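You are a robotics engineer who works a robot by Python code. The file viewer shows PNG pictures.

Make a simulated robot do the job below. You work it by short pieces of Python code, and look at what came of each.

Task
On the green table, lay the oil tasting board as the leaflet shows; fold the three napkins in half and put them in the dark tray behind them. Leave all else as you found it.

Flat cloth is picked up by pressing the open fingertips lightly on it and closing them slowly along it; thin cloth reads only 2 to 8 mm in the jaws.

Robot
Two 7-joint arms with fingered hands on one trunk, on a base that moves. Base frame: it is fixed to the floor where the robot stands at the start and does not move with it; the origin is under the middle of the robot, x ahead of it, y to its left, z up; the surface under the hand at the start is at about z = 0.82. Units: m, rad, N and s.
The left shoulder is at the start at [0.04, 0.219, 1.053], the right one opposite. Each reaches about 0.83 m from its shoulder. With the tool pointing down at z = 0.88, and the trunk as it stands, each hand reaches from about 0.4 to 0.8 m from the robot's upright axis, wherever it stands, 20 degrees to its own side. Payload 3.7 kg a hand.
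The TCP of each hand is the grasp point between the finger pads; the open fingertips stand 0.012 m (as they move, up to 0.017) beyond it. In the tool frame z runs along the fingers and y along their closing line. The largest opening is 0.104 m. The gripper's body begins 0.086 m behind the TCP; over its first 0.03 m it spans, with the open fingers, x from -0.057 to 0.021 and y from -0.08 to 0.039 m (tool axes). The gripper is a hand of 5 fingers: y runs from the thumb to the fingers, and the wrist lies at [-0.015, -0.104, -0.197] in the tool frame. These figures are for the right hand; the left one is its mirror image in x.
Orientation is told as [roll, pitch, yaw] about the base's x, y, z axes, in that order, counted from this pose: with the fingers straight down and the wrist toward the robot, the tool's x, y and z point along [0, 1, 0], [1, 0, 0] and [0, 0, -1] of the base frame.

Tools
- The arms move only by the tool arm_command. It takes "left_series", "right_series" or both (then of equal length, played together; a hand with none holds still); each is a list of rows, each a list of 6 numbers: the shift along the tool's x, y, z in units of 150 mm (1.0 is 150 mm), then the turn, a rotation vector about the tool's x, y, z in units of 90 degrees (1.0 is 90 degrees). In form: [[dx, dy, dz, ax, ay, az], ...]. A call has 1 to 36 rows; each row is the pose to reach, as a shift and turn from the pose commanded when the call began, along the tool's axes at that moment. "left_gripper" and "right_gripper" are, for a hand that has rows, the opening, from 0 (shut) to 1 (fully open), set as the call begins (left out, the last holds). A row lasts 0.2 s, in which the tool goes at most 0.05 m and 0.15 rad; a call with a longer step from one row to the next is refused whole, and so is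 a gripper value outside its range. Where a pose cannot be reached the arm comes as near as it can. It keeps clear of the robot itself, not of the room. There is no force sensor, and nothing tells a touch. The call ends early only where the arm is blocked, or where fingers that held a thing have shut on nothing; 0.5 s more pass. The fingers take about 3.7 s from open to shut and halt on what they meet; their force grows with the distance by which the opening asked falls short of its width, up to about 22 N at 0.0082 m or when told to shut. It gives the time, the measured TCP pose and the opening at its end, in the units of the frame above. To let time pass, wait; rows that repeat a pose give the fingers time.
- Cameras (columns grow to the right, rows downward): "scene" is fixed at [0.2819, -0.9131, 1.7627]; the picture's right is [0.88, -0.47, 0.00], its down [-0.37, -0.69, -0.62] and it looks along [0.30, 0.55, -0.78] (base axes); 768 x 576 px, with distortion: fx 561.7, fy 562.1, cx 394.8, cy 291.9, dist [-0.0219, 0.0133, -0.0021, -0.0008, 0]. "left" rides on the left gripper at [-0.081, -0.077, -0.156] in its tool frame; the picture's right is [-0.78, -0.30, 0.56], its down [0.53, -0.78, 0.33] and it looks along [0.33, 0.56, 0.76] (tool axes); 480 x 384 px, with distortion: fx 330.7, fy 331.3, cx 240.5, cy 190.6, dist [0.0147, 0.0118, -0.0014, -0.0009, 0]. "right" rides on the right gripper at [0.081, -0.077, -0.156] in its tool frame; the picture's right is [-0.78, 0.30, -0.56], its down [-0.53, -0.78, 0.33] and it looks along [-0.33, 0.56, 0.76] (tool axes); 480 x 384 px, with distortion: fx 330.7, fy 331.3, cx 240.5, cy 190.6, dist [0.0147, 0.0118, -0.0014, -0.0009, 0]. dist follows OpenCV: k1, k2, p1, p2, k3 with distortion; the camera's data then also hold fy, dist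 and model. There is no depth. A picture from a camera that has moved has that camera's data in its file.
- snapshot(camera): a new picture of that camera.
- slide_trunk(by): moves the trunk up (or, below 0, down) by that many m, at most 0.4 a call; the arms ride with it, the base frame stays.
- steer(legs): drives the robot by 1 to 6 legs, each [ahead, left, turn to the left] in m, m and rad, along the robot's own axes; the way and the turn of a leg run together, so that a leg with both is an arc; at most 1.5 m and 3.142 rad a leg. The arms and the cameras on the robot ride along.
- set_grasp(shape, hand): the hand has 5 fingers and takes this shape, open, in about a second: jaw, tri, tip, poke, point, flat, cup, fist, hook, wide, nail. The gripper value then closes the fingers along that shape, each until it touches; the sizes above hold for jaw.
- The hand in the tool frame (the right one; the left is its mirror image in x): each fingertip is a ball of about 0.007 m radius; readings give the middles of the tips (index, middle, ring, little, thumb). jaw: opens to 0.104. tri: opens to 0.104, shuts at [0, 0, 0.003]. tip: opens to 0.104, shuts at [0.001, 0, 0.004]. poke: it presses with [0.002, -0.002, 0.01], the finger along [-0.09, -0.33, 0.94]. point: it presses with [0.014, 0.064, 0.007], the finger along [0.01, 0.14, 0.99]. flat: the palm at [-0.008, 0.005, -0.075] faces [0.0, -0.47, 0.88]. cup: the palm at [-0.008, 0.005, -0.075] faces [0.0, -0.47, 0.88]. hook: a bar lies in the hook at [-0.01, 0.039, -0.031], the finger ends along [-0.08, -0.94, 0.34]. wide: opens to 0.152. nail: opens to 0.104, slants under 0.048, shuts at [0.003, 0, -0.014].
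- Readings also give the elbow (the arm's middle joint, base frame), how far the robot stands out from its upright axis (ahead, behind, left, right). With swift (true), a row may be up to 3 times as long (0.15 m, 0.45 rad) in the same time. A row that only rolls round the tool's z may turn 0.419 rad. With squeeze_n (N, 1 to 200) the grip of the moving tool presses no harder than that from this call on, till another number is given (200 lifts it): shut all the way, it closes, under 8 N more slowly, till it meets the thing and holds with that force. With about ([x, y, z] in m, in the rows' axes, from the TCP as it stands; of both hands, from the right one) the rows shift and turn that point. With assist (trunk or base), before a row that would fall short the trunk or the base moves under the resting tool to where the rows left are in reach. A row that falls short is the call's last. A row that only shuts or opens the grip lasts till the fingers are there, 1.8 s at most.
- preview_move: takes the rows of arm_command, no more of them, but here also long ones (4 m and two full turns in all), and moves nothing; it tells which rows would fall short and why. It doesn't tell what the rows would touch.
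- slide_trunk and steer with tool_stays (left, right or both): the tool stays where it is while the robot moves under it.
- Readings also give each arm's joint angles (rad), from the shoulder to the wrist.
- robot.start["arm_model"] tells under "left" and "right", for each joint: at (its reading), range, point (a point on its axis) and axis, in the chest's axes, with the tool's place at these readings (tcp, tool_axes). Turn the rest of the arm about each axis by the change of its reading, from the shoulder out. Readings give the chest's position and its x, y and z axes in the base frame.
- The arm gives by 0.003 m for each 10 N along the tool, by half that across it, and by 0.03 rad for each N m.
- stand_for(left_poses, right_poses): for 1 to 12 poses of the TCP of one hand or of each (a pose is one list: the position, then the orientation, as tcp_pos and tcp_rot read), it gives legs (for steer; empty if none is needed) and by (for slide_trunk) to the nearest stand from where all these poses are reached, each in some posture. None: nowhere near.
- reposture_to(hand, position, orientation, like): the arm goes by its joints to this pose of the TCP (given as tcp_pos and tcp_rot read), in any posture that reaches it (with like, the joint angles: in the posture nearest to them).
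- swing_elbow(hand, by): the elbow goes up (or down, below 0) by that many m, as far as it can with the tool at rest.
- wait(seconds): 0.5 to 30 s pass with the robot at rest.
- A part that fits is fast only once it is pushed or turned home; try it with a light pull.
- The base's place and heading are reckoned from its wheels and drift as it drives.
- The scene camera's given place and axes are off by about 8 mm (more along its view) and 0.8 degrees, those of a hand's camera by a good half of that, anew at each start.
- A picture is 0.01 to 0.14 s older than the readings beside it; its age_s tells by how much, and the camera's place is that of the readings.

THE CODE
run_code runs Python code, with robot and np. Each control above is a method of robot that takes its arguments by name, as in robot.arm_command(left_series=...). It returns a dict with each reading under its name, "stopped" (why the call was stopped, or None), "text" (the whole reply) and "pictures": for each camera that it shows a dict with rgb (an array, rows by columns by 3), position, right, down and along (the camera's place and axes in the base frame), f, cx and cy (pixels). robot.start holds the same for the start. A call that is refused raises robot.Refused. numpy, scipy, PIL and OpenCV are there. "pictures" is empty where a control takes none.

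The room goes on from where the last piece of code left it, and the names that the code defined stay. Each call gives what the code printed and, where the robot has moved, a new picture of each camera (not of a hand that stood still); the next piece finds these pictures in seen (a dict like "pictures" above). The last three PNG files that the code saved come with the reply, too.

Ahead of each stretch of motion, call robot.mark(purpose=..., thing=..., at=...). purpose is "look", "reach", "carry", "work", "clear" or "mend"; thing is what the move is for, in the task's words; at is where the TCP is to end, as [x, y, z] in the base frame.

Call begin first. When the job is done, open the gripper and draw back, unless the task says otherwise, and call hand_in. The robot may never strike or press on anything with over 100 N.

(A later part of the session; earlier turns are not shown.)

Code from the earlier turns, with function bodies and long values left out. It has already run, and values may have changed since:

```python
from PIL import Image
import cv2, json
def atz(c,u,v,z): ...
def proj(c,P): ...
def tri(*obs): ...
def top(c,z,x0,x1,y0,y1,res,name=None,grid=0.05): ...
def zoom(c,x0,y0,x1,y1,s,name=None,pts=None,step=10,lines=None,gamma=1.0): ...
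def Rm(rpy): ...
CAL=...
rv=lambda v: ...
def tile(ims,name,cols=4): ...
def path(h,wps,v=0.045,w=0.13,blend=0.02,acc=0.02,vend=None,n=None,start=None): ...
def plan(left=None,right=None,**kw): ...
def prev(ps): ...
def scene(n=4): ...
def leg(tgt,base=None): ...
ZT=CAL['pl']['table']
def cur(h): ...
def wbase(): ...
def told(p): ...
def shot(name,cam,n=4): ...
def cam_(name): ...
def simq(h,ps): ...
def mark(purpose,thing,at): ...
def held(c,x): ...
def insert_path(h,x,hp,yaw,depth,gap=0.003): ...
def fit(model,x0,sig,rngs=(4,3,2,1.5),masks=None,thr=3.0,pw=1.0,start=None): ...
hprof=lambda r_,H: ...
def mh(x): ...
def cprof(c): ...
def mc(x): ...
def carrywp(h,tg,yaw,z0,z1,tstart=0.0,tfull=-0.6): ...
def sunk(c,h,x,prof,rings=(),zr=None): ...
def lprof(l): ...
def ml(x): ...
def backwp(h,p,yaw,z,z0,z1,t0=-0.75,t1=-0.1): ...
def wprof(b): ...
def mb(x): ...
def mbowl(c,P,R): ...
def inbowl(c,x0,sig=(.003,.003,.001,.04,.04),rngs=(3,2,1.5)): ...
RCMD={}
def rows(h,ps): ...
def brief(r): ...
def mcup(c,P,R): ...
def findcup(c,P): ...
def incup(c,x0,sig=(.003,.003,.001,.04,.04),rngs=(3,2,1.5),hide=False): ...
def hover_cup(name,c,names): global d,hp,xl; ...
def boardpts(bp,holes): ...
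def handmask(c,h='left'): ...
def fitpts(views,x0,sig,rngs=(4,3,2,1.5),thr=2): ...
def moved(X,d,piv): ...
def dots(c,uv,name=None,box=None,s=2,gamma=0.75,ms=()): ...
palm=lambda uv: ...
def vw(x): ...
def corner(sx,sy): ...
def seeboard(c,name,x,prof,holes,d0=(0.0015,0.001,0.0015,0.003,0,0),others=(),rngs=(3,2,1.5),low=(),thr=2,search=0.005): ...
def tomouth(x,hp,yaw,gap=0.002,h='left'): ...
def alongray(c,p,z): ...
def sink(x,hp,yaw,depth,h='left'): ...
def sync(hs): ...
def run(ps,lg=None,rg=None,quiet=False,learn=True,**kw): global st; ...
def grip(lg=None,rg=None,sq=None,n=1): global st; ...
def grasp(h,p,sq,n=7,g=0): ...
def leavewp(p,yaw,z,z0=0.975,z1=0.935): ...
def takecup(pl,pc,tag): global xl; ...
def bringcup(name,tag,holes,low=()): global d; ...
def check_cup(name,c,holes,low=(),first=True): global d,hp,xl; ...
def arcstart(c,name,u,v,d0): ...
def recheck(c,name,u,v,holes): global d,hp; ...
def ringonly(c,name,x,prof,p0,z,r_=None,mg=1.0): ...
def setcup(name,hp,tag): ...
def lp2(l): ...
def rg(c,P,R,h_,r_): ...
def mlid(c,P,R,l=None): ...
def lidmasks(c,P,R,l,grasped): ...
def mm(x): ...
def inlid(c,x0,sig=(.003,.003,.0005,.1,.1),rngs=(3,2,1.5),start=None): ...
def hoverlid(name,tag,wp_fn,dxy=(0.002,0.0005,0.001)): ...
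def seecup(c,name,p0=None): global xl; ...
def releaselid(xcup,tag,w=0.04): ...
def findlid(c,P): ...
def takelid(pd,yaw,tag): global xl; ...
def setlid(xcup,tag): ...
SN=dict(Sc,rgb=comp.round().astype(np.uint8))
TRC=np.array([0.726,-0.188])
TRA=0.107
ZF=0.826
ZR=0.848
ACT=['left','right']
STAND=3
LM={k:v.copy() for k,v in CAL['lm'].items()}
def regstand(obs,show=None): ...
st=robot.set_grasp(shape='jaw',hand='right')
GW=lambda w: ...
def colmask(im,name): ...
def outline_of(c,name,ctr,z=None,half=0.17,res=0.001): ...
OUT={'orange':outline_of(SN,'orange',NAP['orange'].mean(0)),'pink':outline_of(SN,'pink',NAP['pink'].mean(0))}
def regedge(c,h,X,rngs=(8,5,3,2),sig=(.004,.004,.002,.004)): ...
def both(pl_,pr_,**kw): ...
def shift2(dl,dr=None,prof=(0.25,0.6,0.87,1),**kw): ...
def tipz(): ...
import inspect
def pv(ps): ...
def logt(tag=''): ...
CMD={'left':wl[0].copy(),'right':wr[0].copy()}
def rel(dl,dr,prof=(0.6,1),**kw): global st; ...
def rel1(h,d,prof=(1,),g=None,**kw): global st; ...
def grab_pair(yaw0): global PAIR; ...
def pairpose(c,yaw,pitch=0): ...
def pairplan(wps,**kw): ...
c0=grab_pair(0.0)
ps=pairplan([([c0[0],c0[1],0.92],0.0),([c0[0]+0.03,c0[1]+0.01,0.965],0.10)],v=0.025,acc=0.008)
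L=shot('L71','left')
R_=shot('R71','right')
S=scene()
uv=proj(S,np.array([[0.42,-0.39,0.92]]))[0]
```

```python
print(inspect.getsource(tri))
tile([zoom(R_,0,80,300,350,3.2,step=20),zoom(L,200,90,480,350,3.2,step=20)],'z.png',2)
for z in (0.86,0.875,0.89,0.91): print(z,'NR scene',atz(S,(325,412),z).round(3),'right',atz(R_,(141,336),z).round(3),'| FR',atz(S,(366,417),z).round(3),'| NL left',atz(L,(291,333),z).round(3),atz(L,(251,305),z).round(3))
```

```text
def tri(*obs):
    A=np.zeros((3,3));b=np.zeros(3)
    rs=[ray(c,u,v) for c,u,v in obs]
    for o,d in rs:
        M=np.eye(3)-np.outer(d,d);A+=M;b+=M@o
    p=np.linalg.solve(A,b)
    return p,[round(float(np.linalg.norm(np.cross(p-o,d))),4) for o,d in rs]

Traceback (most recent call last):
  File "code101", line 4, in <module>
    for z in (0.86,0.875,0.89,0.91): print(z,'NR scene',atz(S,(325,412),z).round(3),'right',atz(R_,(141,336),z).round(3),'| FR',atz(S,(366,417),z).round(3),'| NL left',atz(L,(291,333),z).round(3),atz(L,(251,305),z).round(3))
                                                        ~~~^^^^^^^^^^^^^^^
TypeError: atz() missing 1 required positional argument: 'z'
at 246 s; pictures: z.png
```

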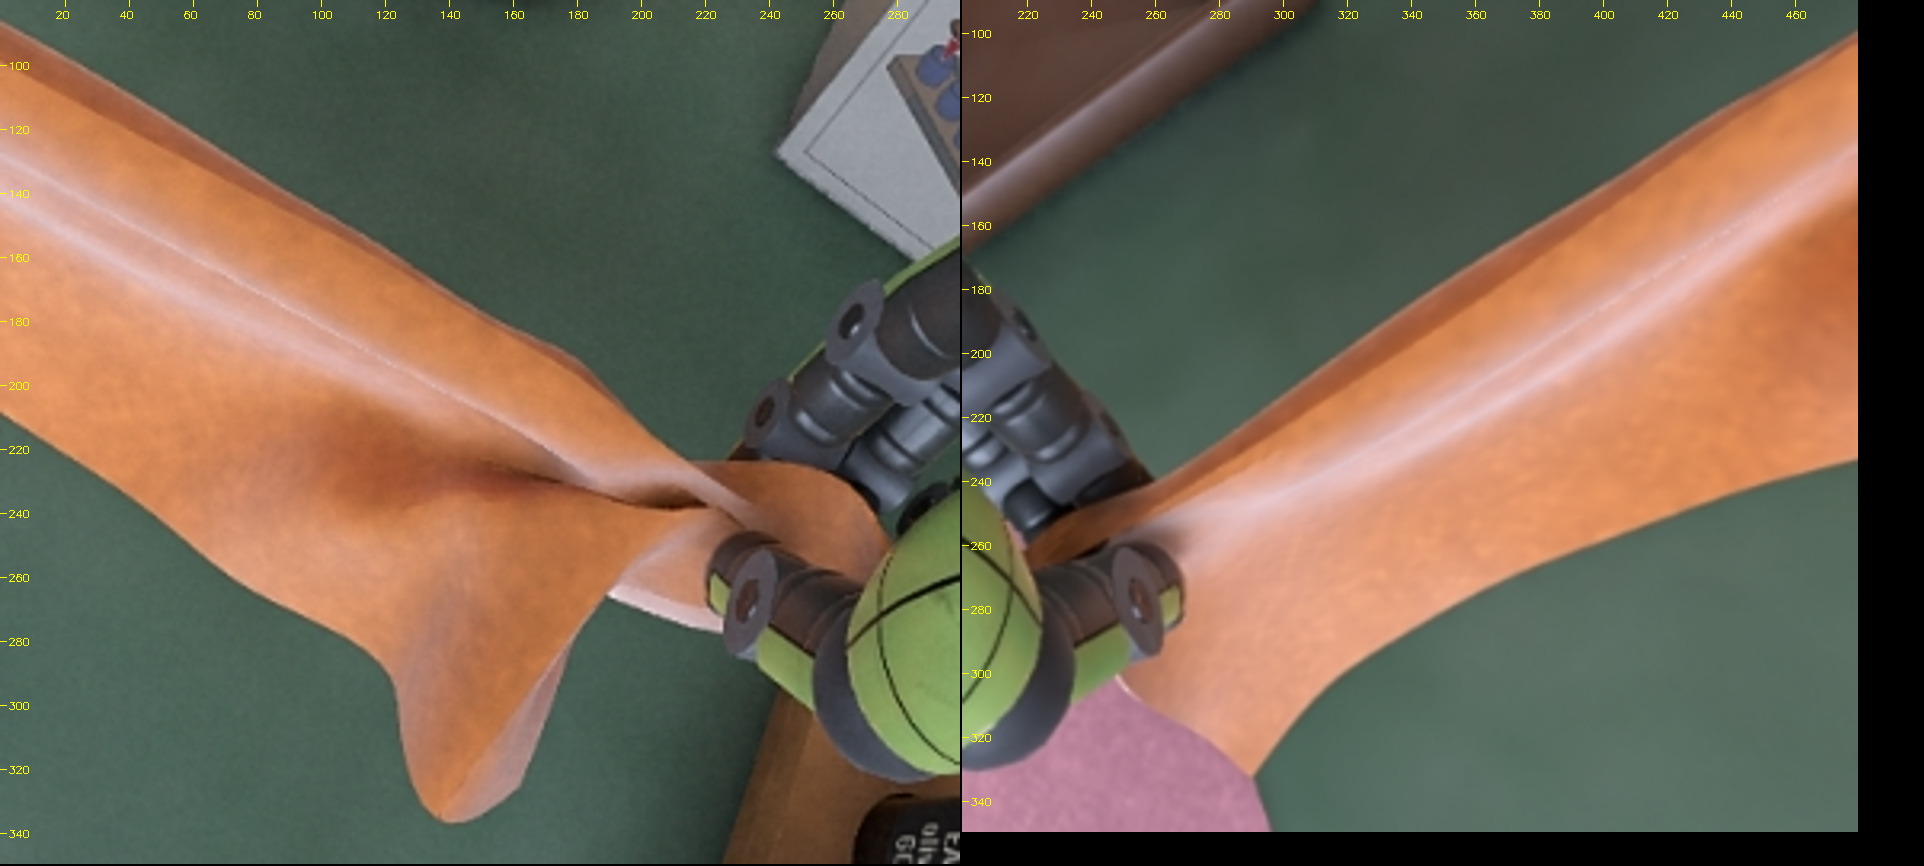

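```python
for z in (0.86,0.875,0.89,0.91): print(z,'NR scene',atz(S,325,412,z).round(3),'right',atz(R_,141,336,z).round(3),atz(R_,162,326,z).round(3),'| FR',atz(S,366,417,z).round(3),'| NL left',atz(L,291,333,z).round(3),atz(L,248,302,z).round(3))
print(tri((S,325,412),(R_,141,336)),tri((S,325,412),(R_,162,326)))
# lower edge of near half, left v right camera
for z in (0.875,0.89):
    print(z,[atz(R_,u,v,z).round(3).tolist() for u,v in((0,209),(40,236),(80,266),(120,287))],[atz(L,u,v,z).round(3).tolist() for u,v in((320,298),(380,266),(440,242),(478,233))])
print(LM.keys())
```

```text
0.86 NR scene [ 0.396 -0.466  0.86 ] right [ 0.387 -0.491  0.86 ] [ 0.4   -0.502  0.86 ] | FR [ 0.454 -0.509  0.86 ] | NL left [ 0.381 -0.267  0.86 ] [ 0.416 -0.236  0.86 ]
0.875 NR scene [ 0.394 -0.473  0.875] right [ 0.384 -0.488  0.875] [ 0.397 -0.497  0.875] | FR [ 0.452 -0.516  0.875] | NL left [ 0.379 -0.273  0.875] [ 0.412 -0.244  0.875]
0.89 NR scene [ 0.392 -0.481  0.89 ] right [ 0.382 -0.484  0.89 ] [ 0.393 -0.493  0.89 ] | FR [ 0.449 -0.522  0.89 ] | NL left [ 0.377 -0.279  0.89 ] [ 0.408 -0.251  0.89 ]
0.91 NR scene [ 0.39  -0.491  0.91 ] right [ 0.379 -0.479  0.91 ] [ 0.389 -0.487  0.91 ] | FR [ 0.445 -0.531  0.91 ] | NL left [ 0.374 -0.287  0.91 ] [ 0.402 -0.262  0.91 ]
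(array([ 0.3866, -0.483 ,  0.8934]), [0.0053, 0.0053]) (array([ 0.3903, -0.4885,  0.9055]), [0.0001, 0.0001])
0.875 [[0.404, -0.367, 0.875], [0.403, -0.395, 0.875], [0.401, -0.427, 0.875], [0.403, -0.457, 0.875]] [[0.395, -0.303, 0.875], [0.401, -0.351, 0.875], [0.402, -0.391, 0.875], [0.399, -0.413, 0.875]]
0.89 [[0.401, -0.37, 0.89], [0.4, -0.397, 0.89], [0.398, -0.427, 0.89], [0.4, -0.455, 0.89]] [[0.392, -0.307, 0.89], [0.398, -0.352, 0.89], [0.399, -0.39, 0.89], [0.396, -0.41, 0.89]]
dict_keys(['boardFL', 'bowl', 'cupA', 'gcap', 'lfBL', 'lfTL', 'lid1', 'orFL', 'pinkFR', 'red', 'trFL', 'trFR', 'wtL', 'wtLb', 'wtN', 'wtNb', 'boardFR', 'green_b', 'green_t', 'h_black', 'h_bowl', 'h_c1', 'h_c2', 'h_c3', 'h_green', 'h_holder', 'h_white', 'lfBR', 'lid3', 'white_b', 'white_t', 'orFR', 'orNR', 'cap_black', 'cap_white', 'cap_green'])
at 246 s; pictures: none, as the robot has not moved
```

```python
ims=[]
for z in (0.96,0.985):
    ims+=[top(c,z,0.37,0.48,-0.53,-0.26,0.0005,None,0.02) for c in (L,R_,S)]
tile(ims,'t.png',3)
print(TRC,TRA,ZF,ZR,wbase(),cur('left')[0],cur('right')[0])
```

```text
[ 0.726 -0.188] 0.107 0.826 0.848 [-0.0424 -0.4268  0.1133] [ 0.416  -0.2962  0.9642] [ 0.4316 -0.491   0.9636]
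at 246 s; pictures: t.png
```

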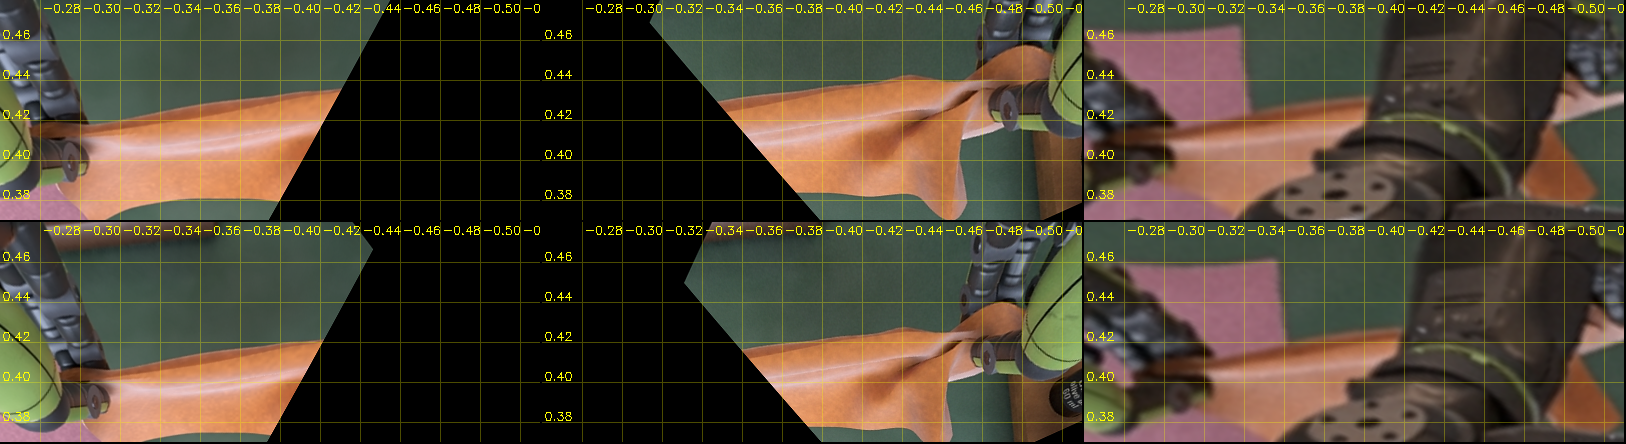

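```python
TU=np.array([np.cos(TRA),np.sin(TRA),0]); TV=np.array([-np.sin(TRA),np.cos(TRA),0])
def TP(u,v,z): return np.r_[TRC,0]+u*TU+v*TV+[0,0,z]
def drive(tw,purpose,thing):
    global st,STAND
    b=wbase(); t=np.r_[told([tw[0],tw[1],0])[:2],tw[2]+st['robot x, y, heading'][2]-b[2]]
    l=leg(t); p=cur('left')[0]; at=rv([0,0,tw[2]-b[2]])@(p-[b[0],b[1],0])+[tw[0],tw[1],0]
    mark(purpose,thing,at); print('leg',np.round(l,3))
    st=robot.steer(legs=[l]); STAND+=1; CAL['stand'][STAND]=CAL['stand'][STAND-1].copy(); RCMD.clear(); sync(ACT); brief(st); print('world base',wbase())
TB=np.r_[TP(-0.64,0,0)[:2],TRA]; print(TB)
drive(TB,'carry','orange napkin')
L=shot('L72','left');R_=shot('R72','right');S=scene()
```

```text
[ 0.0897 -0.2563  0.107 ]
leg [ 0.15   0.155 -0.006]
t 248.6 stopped None base [0.0948, -0.2593, 0.12] chest z 1.1715
  left [ 0.5454 -0.1253  0.9643] [-0.053 -0.015  0.104] w 0.0014 q [1.36, 0.641, -1.375, 2.103, 0.812, -1.553, 1.401] el [0.3481, 0.1662, 1.12]
  right [ 0.5622 -0.3199  0.9638] [ 0.047 -0.011  0.125] w 0.0076 q [1.326, 0.744, -1.335, 2.155, -2.32, 1.538, -1.792] el [0.4221, -0.6429, 1.117]
world base [ 0.0891 -0.2603  0.1193]
at 250 s; pictures: scene, right, left
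```

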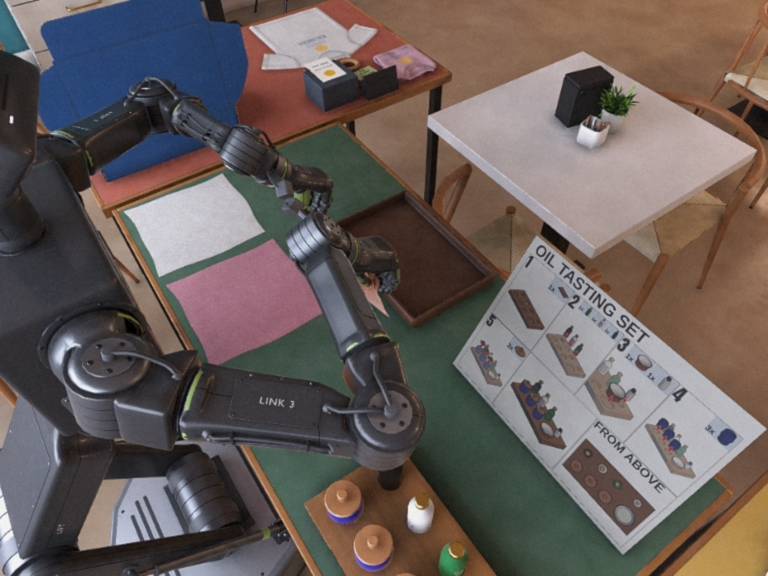

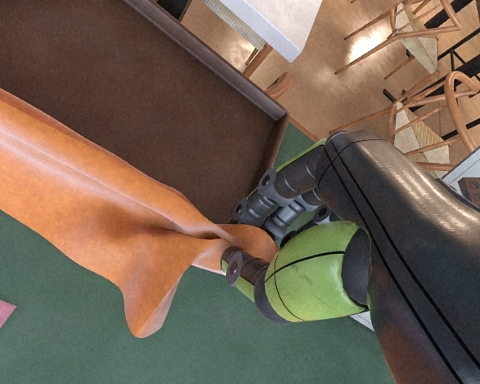

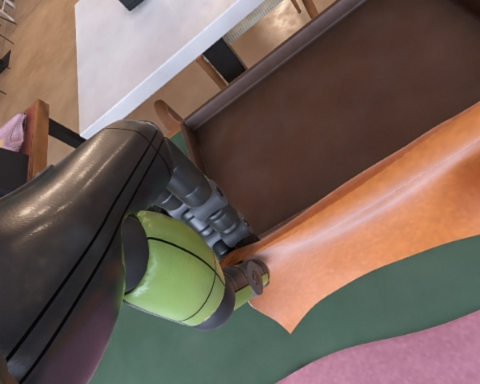

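```python
TRIM=np.array([[0.811,-0.022,ZR],[0.845,-0.333,ZR],[0.641,-0.355,ZR],[0.607,-0.041,ZR]])
def seg(P,n=20,close=True):
    P=np.vstack([P,P[:1]]) if close else P
    return np.vstack([np.linspace(a,b,n) for a,b in zip(P[:-1],P[1:])])
def showlm(c,name,s=2.5,extra=()):
    im=zoom(c,0,0,480,384,s,None,step=20,lines=[proj(c,seg(TRIM))]+[proj(c,e) for e in extra],gamma=0.7)
    for k_,p in LM.items():
        if (p-c['position'])@c['along']>0.05:
            u,v=proj(c,p)[0]
            if 0<u<480 and 0<v<384: cv2.circle(im,(int((u+.5)*s),int((v+.5)*s)),3,(255,0,0),-1); cv2.putText(im,k_,(int(u*s)+6,int(v*s)),0,0.4,(255,0,0),1)
    if name: Image.fromarray(im).save(name)
    return im
showlm(L,'l.png',extra=[OUT['pink']]); showlm(R_,'r.png',extra=[OUT['pink']]); print({k_:LM[k_].round(4) for k_ in('trFL','trFR','pinkFR','wtL','wtN','red')})
```

```text
{'trFL': array([ 0.809 , -0.021 ,  0.8495]), 'trFR': array([ 0.8448, -0.3323,  0.8463]), 'pinkFR': array([ 0.4997, -0.2349,  0.8192]), 'wtL': array([1.1002, 0.3459, 0.7498]), 'wtN': array([ 1.1782, -0.3258,  0.7422]), 'red': array([1.2248, 0.4182, 0.8181])}
at 250 s; pictures: l.png, r.png
```

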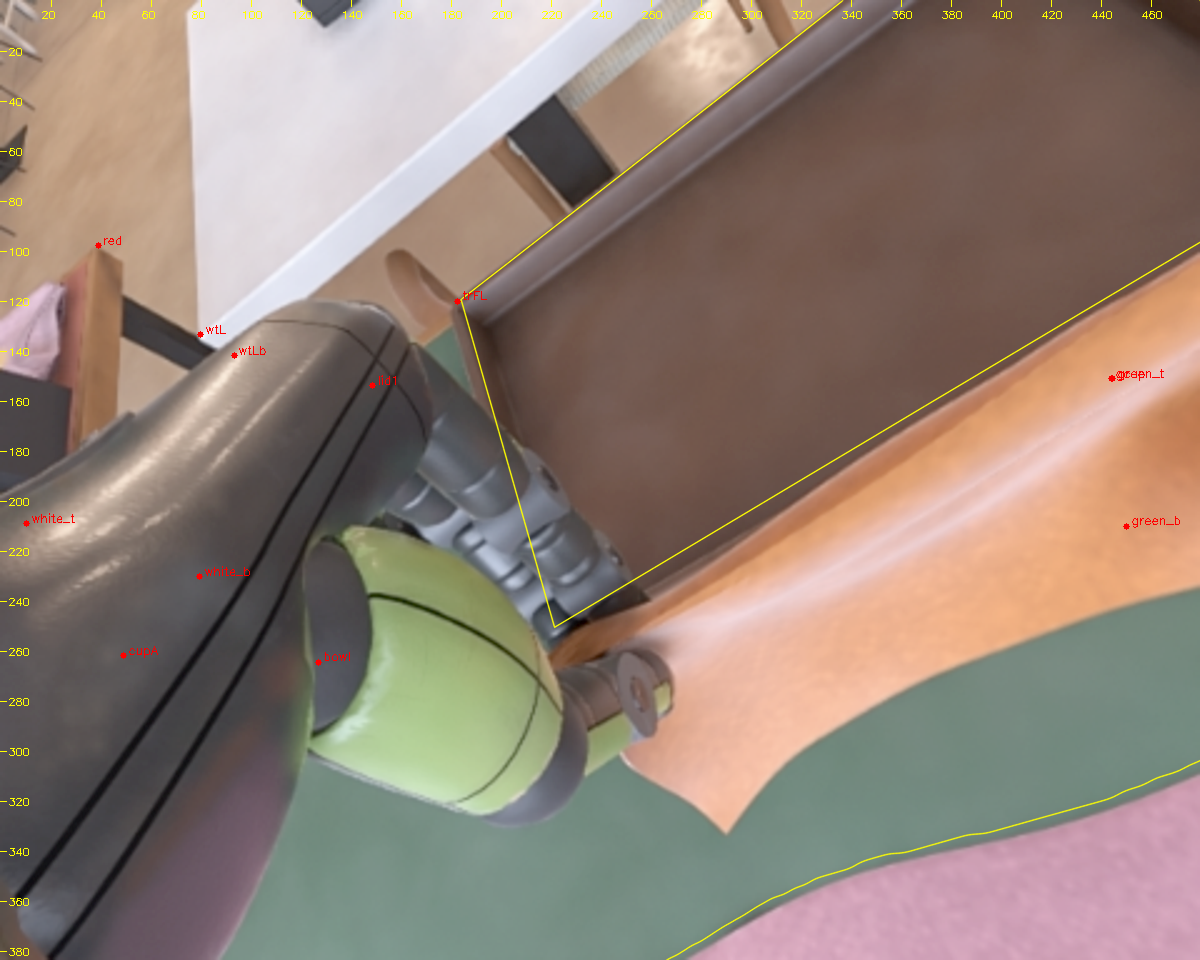

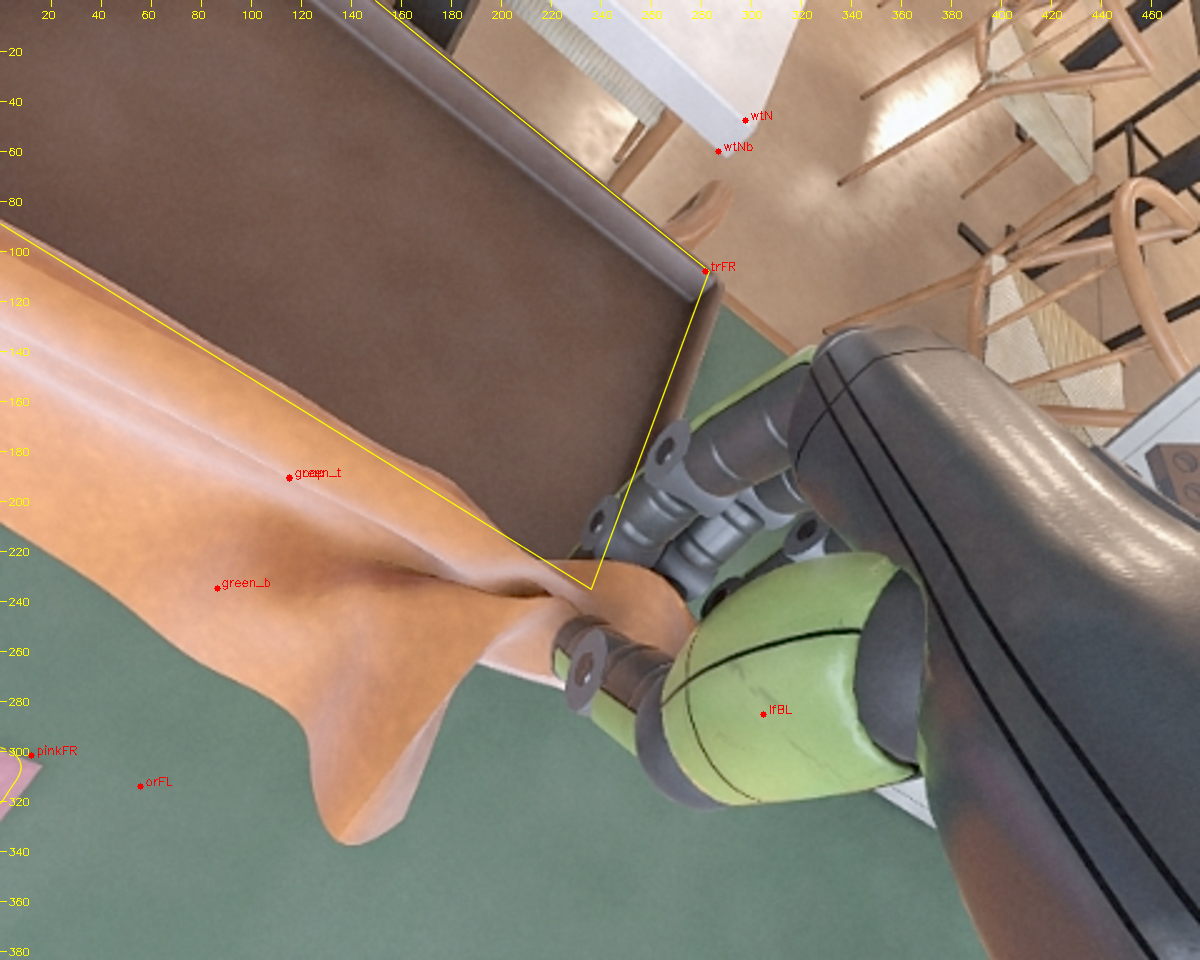

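```python
regstand([('L72','wtL',80,134.5,1),('L72','red',39.5,98,1.5),('L72','trFL',183,120.5,2),('R72','wtN',302,50,1.2),('R72','wtNb',290,62,1.2),('R72','pinkFR',16,305.5,1),('R72','trFR',286,111.5,2)])
L=cam_('L72');R_=cam_('R72')
for h in ACT: RCMD[h]=cur(h)[1]
yaw0=0.10+(wbase()[2]-0.1133); c0=grab_pair(yaw0); print('cloth yaw',yaw0,'centre in tray frame',(c0-TP(0,0,0))@TU,(c0-TP(0,0,0))@TV,c0[2])
ims=[top(c,ZF,0.58,0.88,-0.38,0.0,0.0006,None,0.05) for c in (L,R_,SN)]
tile([(255*(i/255.)**0.7).astype(np.uint8) for i in ims],'t.png',3)
def laypath(uend,zend,v0=0.0,hang=0.085,pitch=0.12,yaw=TRA):
    zt=0.83+hang+0.004
    return [(TP(-0.135,v0,zt+0.004),yaw,0.0),(TP(-0.07,v0,zt-0.003),yaw,0.03),(TP(uend-0.05,v0,zend+0.036),yaw,pitch*0.7),(TP(uend,v0,zend),yaw,pitch)]
ps=pairplan(laypath(0.022,0.851),v=0.022,acc=0.006,blend=0.012); prev(ps); simq('left',ps['left']); simq('right',ps['right']);
```

```text
stand [-0.0038  0.001   0.0016] base [ 0.091  -0.2583  0.1216] [('L72', array([ 0.0005, -0.0009, -0.0001])), ('R72', array([-0.0005,  0.0009, -0.0008]))]
[('wtL', array([ 0.3, -0.8])), ('red', array([-0.2,  0.1])), ('trFL', array([ 1.1, -0.2])), ('wtN', array([-1.4, -0.1])), ('wtNb', array([-0.2, -0.1])), ('pinkFR', array([0.1, 0.1])), ('trFR', array([-0.9, -0.4]))]
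cloth yaw 0.10828121006998769 centre in tray frame -0.17243881359782015 -0.013094580690663667 0.963916665179259
preview 14 rows: ['every row is in reach']
sim left n 14 err 0.0002 min elbow z 1.09 lim 0.43 end [ 1.29  0.26 -1.41  0.94  0.97 -1.04  0.78] [0.39 0.06 1.09]
sim right n 14 err 0.0001 min elbow z 1.08 lim 0.37 end [ 1.27  0.31 -1.38  1.01 -2.2   1.06 -2.35] [ 0.46 -0.51  1.08]
at 250 s; pictures: scene, t.png
```

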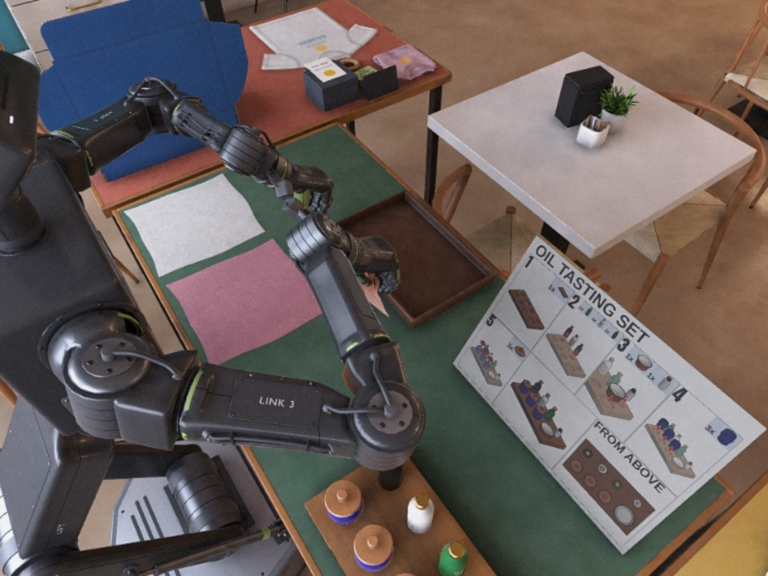

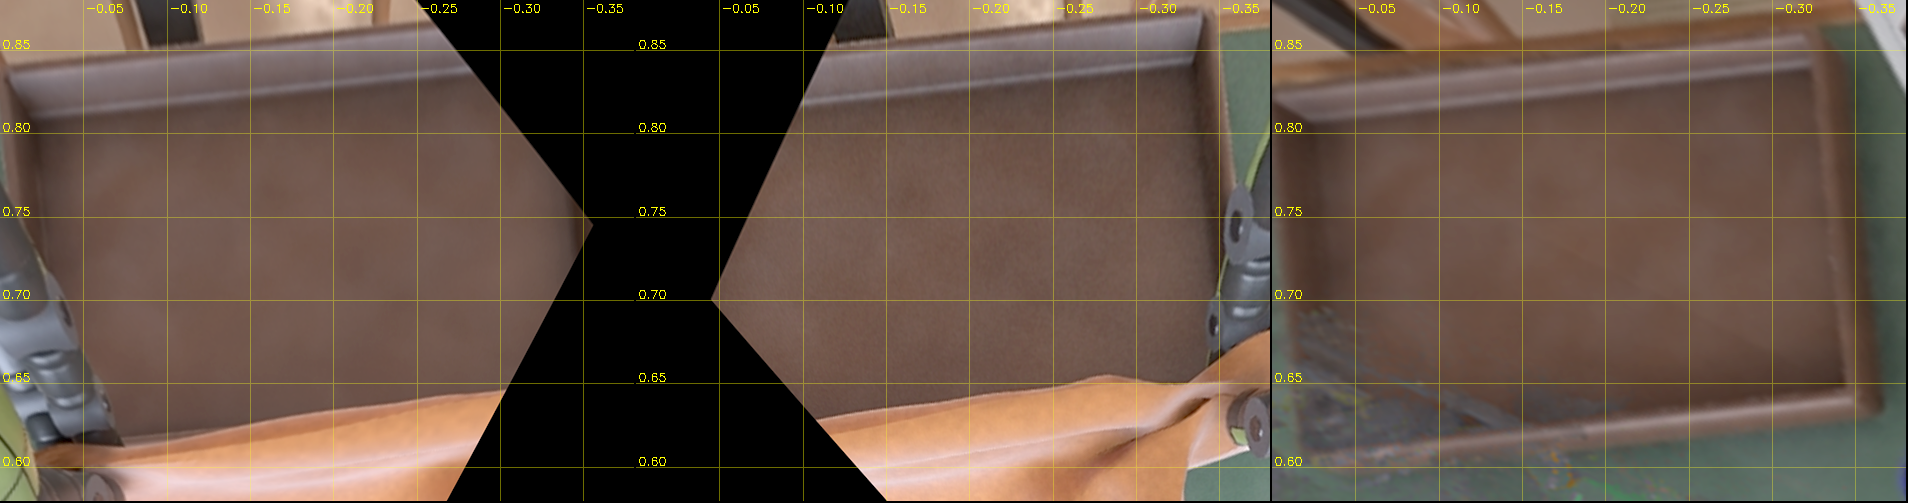

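```python
ps=pairplan(laypath(0.03,0.852),v=0.022,acc=0.006,blend=0.012)
if prev(ps):
    mark('carry','orange napkin',ps['left'][-1][0]); run(ps,learn=False); logt('laid')
L=shot('L73','left');R_=shot('R73','right');S=scene()
tile([(255*(top(c,ZF+0.006,0.58,0.88,-0.38,0.0,0.0006,None,0.05)/255.)**0.8).astype(np.uint8) for c in (L,R_,S)],'t.png',3)
```

```text
preview 15 rows: ['every row is in reach']
  left miss mm [ 0.7  0.9 -0.8] rot [ 0.001 -0.    -0.   ]
  right miss mm [ 0.4  0.5 -0.1] rot [ 0.002 -0.003  0.001]
t 253.2 stopped None base [0.0948, -0.2593, 0.12] chest z 1.1714
  left [ 0.748  -0.0868  0.8512] [-0.053  0.105  0.105] w 0.0014 q [1.285, 0.251, -1.375, 0.909, 0.956, -1.04, 0.75] el [0.4009, 0.0568, 1.0881]
  right [ 0.7648 -0.2815  0.8518] [0.052 0.106 0.127] w 0.0076 q [1.286, 0.295, -1.389, 0.974, -2.182, 1.049, -2.367] el [0.464, -0.511, 1.0879]
laid left w 0.0014 tcp [ 0.748  -0.0868  0.8512] y [-0.0005  0.0003 -0.0004 -0.0151] z [0.0018 0.0026 0.0009 0.0027] over table mm [24.3 22.6 23.6 24.7]
laid right w 0.0076 tcp [ 0.7648 -0.2815  0.8518] y [ 0.0111  0.0119  0.0062 -0.0047] z [ 0.0041  0.0034 -0.0003  0.0008] over table mm [21.5 21.3 24.7 26.3]
at 253 s; pictures: scene, right, left, t.png
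```

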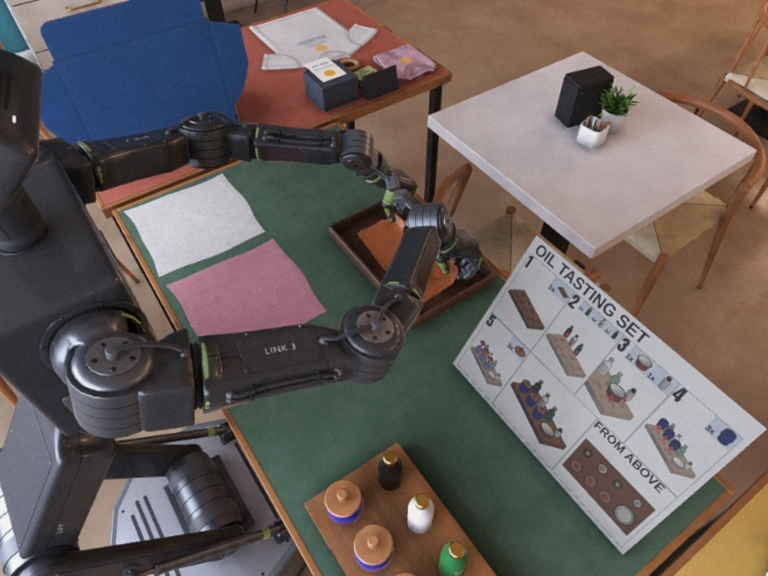

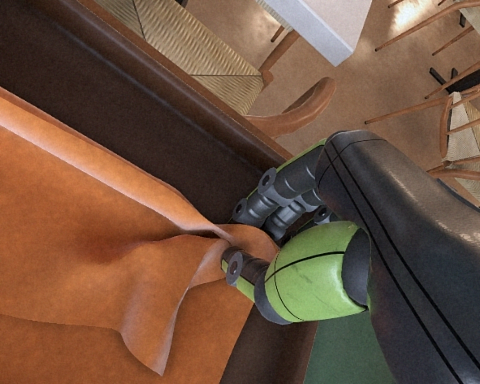

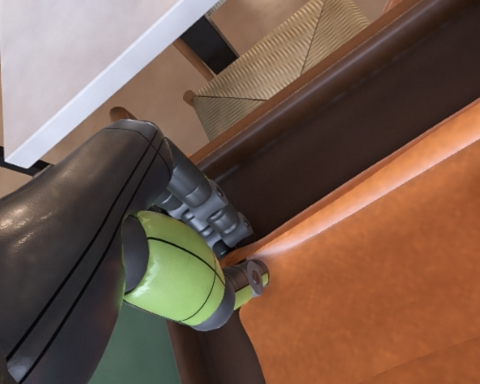

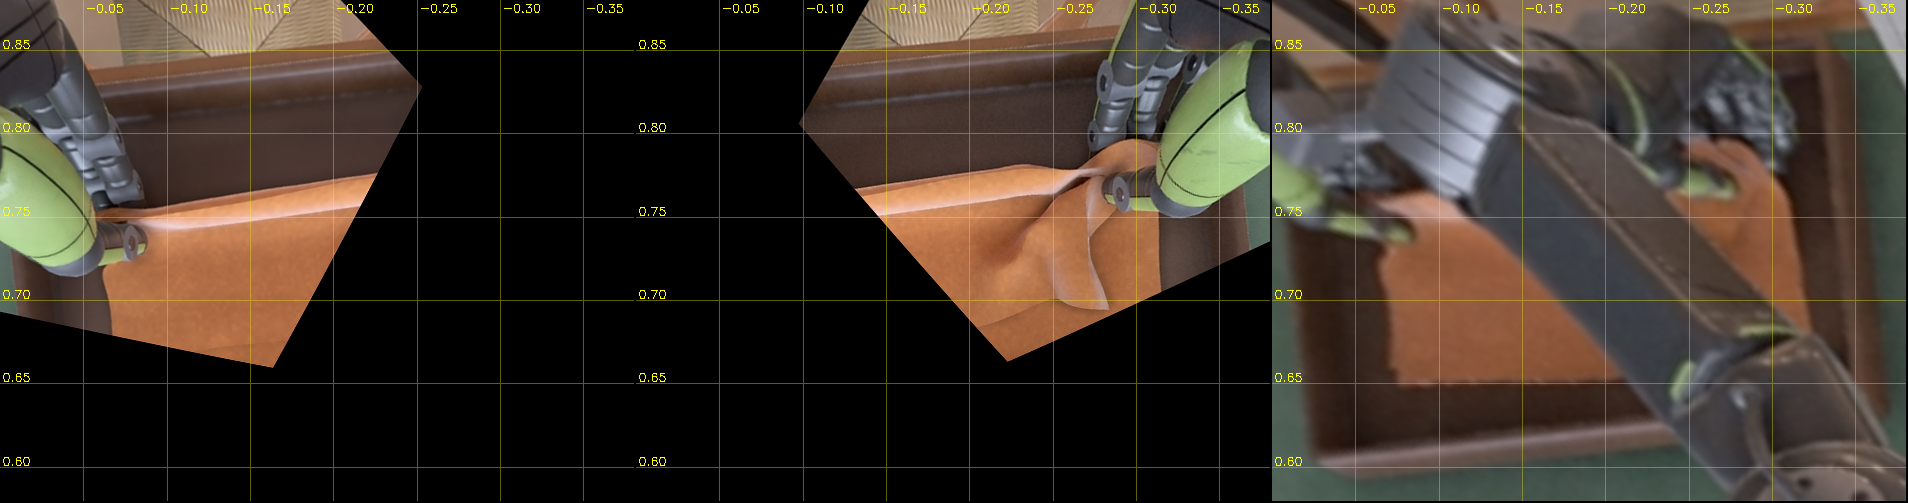

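```python
def release(u,z,v0=0.0,pitch=0.12,fw=0.012,w=0.06,end=None,yaw=TRA,n0=7):
    P=[pairpose(TP(u+fw*s,v0,z+0.003*s),yaw,pitch) for s in np.linspace(0,1,n0+1)[1:]**1.5]
    E=[pairpose(*e) for e in (end or [(TP(u+fw,v0,z+0.04),yaw,pitch*0.6),(TP(u-0.03,v0,z+0.085),yaw,0.0)])]
    ps={h:[p[h] for p in P]+path(h,[e[h] for e in E],v=0.03,acc=0.008,start=P[-1][h],n=7) for h in ACT}
    return ps
ps=release(0.03,0.852)
if prev(ps):
    mark('clear','orange napkin',ps['left'][-1][0]); run(ps,GW(0.06),GW(0.06),learn=False,squeeze_n=200)
L=shot('L74','left');R_=shot('R74','right');S=scene()
tile([(255*(top(c,ZF+0.006,0.58,0.88,-0.38,0.0,0.0006,None,0.05)/255.)**0.8).astype(np.uint8) for c in (L,R_,S)],'t.png',3)
```

```text
preview 14 rows: ['every row is in reach']
  left miss mm [-0.8 -0.4  0.8] rot [-0.002 -0.002  0.004]
  right miss mm [ 0.1 -0.3  0.2] rot [ 0.     0.001 -0.001]
t 256.4 stopped None base [0.0948, -0.2593, 0.12] chest z 1.1711
  left [ 0.7166 -0.0912  0.9381] [-0.055 -0.016  0.109] w 0.0598 q [1.381, 0.435, -1.382, 1.353, 0.871, -1.19, 0.99] el [0.385, 0.1119, 1.1191]
  right [ 0.7347 -0.2855  0.937 ] [ 0.047 -0.01   0.125] w 0.0583 q [1.381, 0.466, -1.388, 1.382, -2.264, 1.197, -2.155] el [0.46, -0.5631, 1.12]
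at 256 s; pictures: scene, right, left, t.png
```

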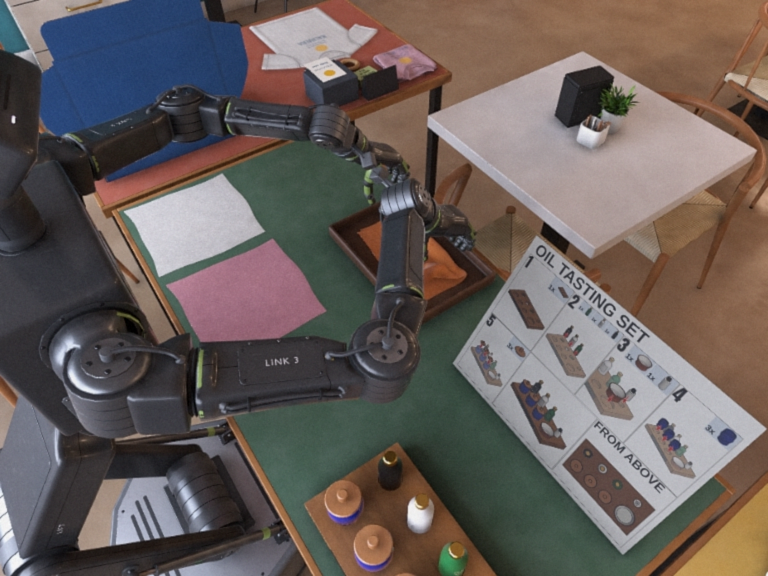

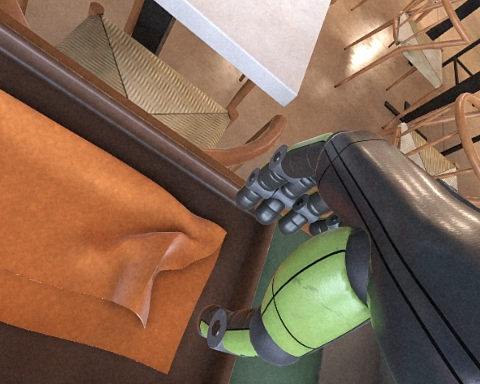

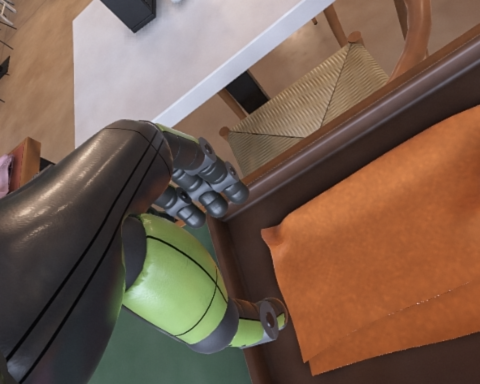

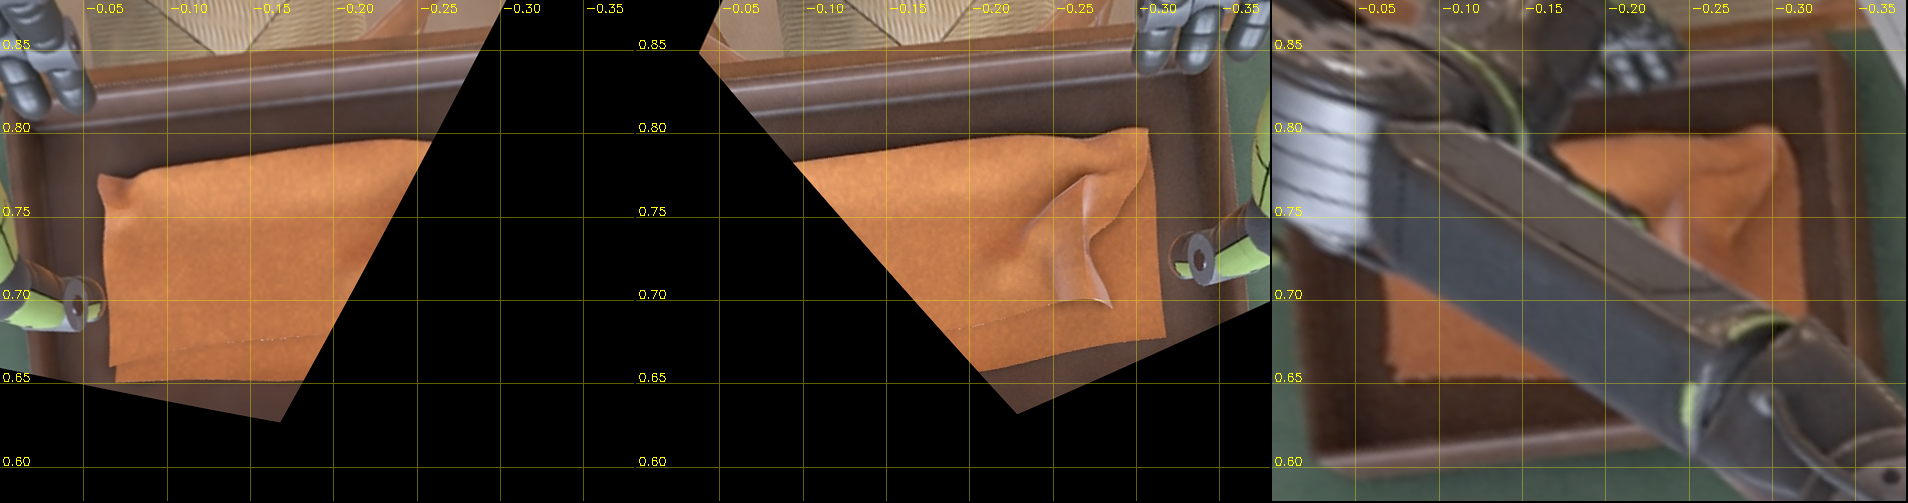

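```python
R73=cam_('R73')
tile([zoom(R_,80,200,240,384,5,step=10,gamma=0.9),zoom(R73,80,200,240,384,5,step=10,gamma=0.9)],'z.png',2)
uv=proj(S,np.array([[0.73,-0.27,ZF]]))[0]
zoom(S,uv[0]-45,uv[1]-35,uv[0]+45,uv[1]+40,10,'s.png',step=10,gamma=0.7);
print(R_['position'],R73['position'])
```

```text
[ 0.6477 -0.2205  1.0957] [ 0.6966 -0.2149  1.0189]
at 256 s; pictures: z.png, s.png
```

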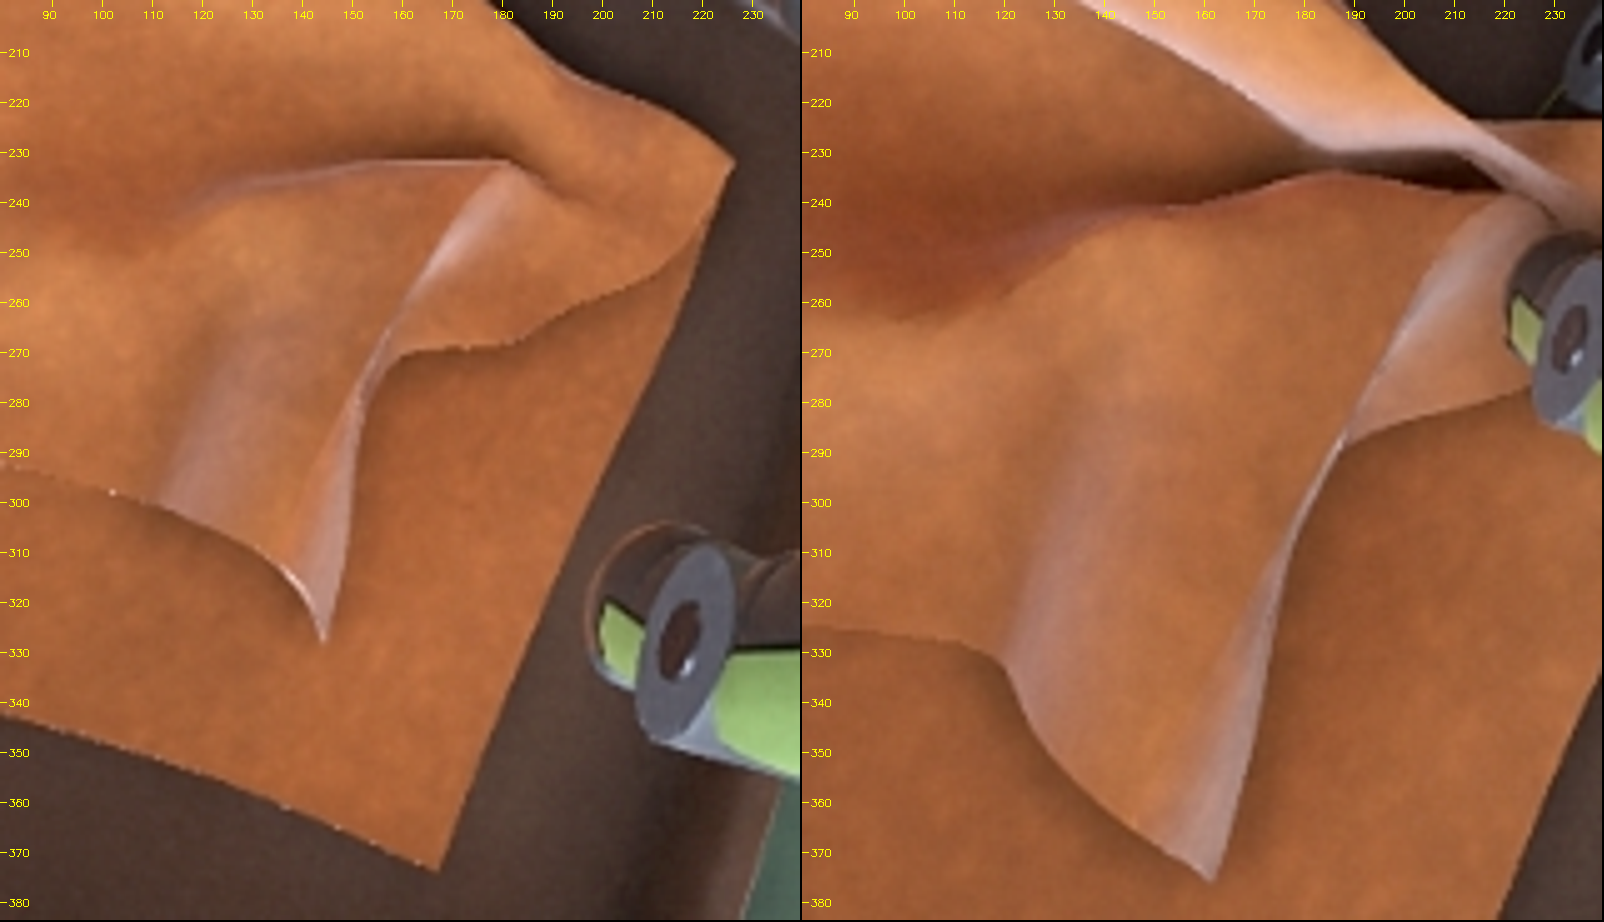

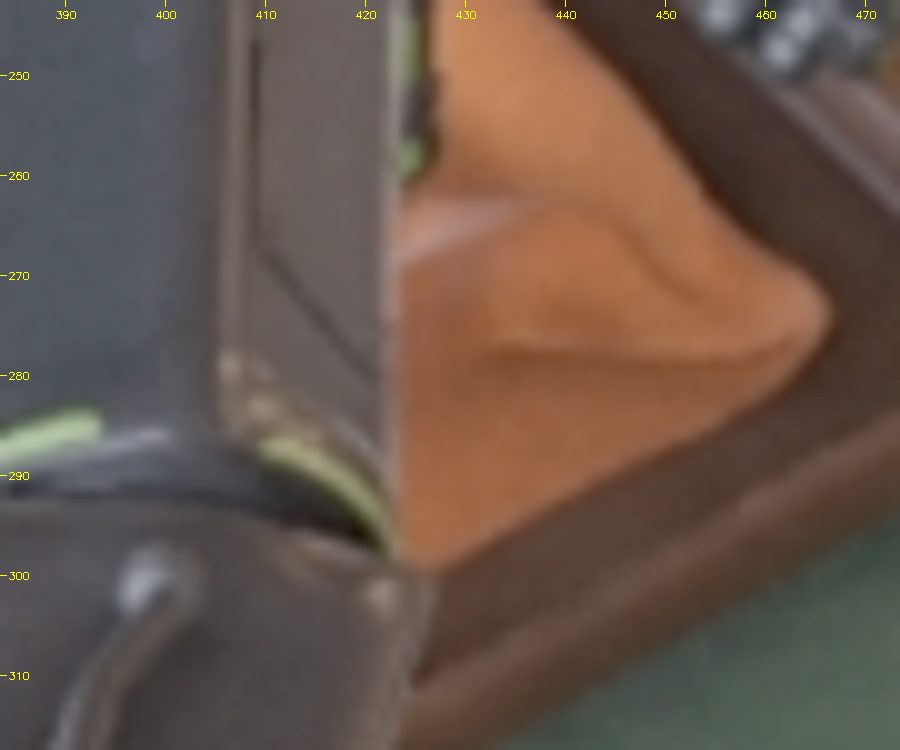

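```python
print('corner',tri((R_,144,328),(R73,161.5,376)))
print('apex',tri((R_,181,232),(S,438,262.5)))
print('side edge kink',tri((R_,160,270),(S,431,276)),tri((R_,151,282),(R73,180,302)))
print('near edge foot',tri((R_,111,301),(R73,118,331)))
print('fold end',tri((R_,226.5,232),(S,466.5,274)))
for z in (0.83,0.84,0.85,0.86): print(z,'bottom corner',atz(R_,167.5,374,z).round(3),'corner',atz(R_,144,328,z).round(3),'ridge',atz(R_,138,312,z).round(3),atz(R_,150,278,z).round(3),atz(R_,168,247,z).round(3),'scene ridge',atz(S,425,265,z).round(3),'edge',atz(R_,180,268,z).round(3),atz(S,440,277.5,z).round(3))
```

```text
corner (array([ 0.6948, -0.2846,  0.8316]), [0.001, 0.001])
apex (array([ 0.7562, -0.264 ,  0.8611]), [0.0043, 0.0043])
side edge kink (array([ 0.7342, -0.2713,  0.8344]), [0.0022, 0.0022]) (array([ 0.7302, -0.2746,  0.8195]), [0.0013, 0.0013])
near edge foot (array([ 0.7018, -0.2555,  0.8154]), [0.0005, 0.0005])
fold end (array([ 0.8002, -0.3054,  0.8369]), [0.0001, 0.0001])
0.83 bottom corner [ 0.678 -0.319  0.83 ] corner [ 0.696 -0.286  0.83 ] ridge [ 0.703 -0.276  0.83 ] [ 0.728 -0.269  0.83 ] [ 0.758 -0.268  0.83 ] scene ridge [ 0.739 -0.235  0.83 ] edge [ 0.749 -0.286  0.83 ] [ 0.749 -0.281  0.83 ]
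0.84 bottom corner [ 0.677 -0.315  0.84 ] corner [ 0.694 -0.283  0.84 ] ridge [ 0.701 -0.273  0.84 ] [ 0.725 -0.267  0.84 ] [ 0.754 -0.266  0.84 ] scene ridge [ 0.734 -0.242  0.84 ] edge [ 0.745 -0.284  0.84 ] [ 0.744 -0.288  0.84 ]
0.85 bottom corner [ 0.676 -0.312  0.85 ] corner [ 0.692 -0.281  0.85 ] ridge [ 0.699 -0.271  0.85 ] [ 0.722 -0.266  0.85 ] [ 0.75  -0.264  0.85 ] scene ridge [ 0.729 -0.25   0.85 ] edge [ 0.741 -0.281  0.85 ] [ 0.739 -0.295  0.85 ]
0.86 bottom corner [ 0.675 -0.308  0.86 ] corner [ 0.69  -0.278  0.86 ] ridge [ 0.696 -0.269  0.86 ] [ 0.719 -0.264  0.86 ] [ 0.745 -0.263  0.86 ] scene ridge [ 0.724 -0.257  0.86 ] edge [ 0.737 -0.279  0.86 ] [ 0.734 -0.302  0.86 ]
at 256 s; pictures: none, as the robot has not moved
```

```python
TH=np.array(st['right_fingertips'][4]); print(TH)
Rsm=Rm([0.03,-0.24,0.125])
def thumbpose(p,R=Rsm): return (np.array(p,float)-R@TH,R)
ps=plan(None,[thumbpose([0.707,-0.271,0.872]),thumbpose([0.7025,-0.277,0.8405])],v=0.025,acc=0.006,vend=0.003,blend=0.008)
if prev(ps):
    mark('mend','orange napkin',ps['right'][-1][0]); run(ps,learn=False); logt('on corner')
CMD['right']=ps['right'][-1][0].copy()
R_=shot('R75','right')
zoom(R_,100,200,300,384,5,'r.png',step=10,gamma=0.9,pts=proj(R_,np.array([[0.695,-0.285,0.831],[0.678,-0.319,0.83]])));
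```

```text
[ 0.0001 -0.0376  0.0032]
preview 9 rows: ['every row is in reach']
  right miss mm [-0.6  0.3 -0.7] rot [0.002 0.002 0.   ]
t 258.5 stopped None base [0.0948, -0.2593, 0.12] chest z 1.1719
  left [ 0.7167 -0.0914  0.938 ] [-0.055 -0.015  0.108] w 0.0598 q [1.379, 0.433, -1.382, 1.349, 0.873, -1.189, 0.988] el [0.3849, 0.1118, 1.1202]
  right [ 0.7374 -0.2724  0.8519] [ 0.032 -0.238  0.125] w 0.0583 q [1.173, 0.461, -1.459, 1.436, -2.742, 1.012, -1.869] el [0.4431, -0.5631, 1.061]
on corner left w 0.0598 tcp [ 0.7167 -0.0914  0.938 ] y [ 0.037   0.0374  0.0361 -0.0375] z [0.0031 0.0039 0.0006 0.0024] over table mm [110.4 108.7 111.  109.6]
on corner right w 0.0583 tcp [ 0.7374 -0.2724  0.8519] y [ 0.037   0.0366  0.0372 -0.0376] z [0.0042 0.0041 0.0006 0.0032] over table mm [31.4 30.8 33.8 14.5]
at 259 s; pictures: scene, right, r.png
```

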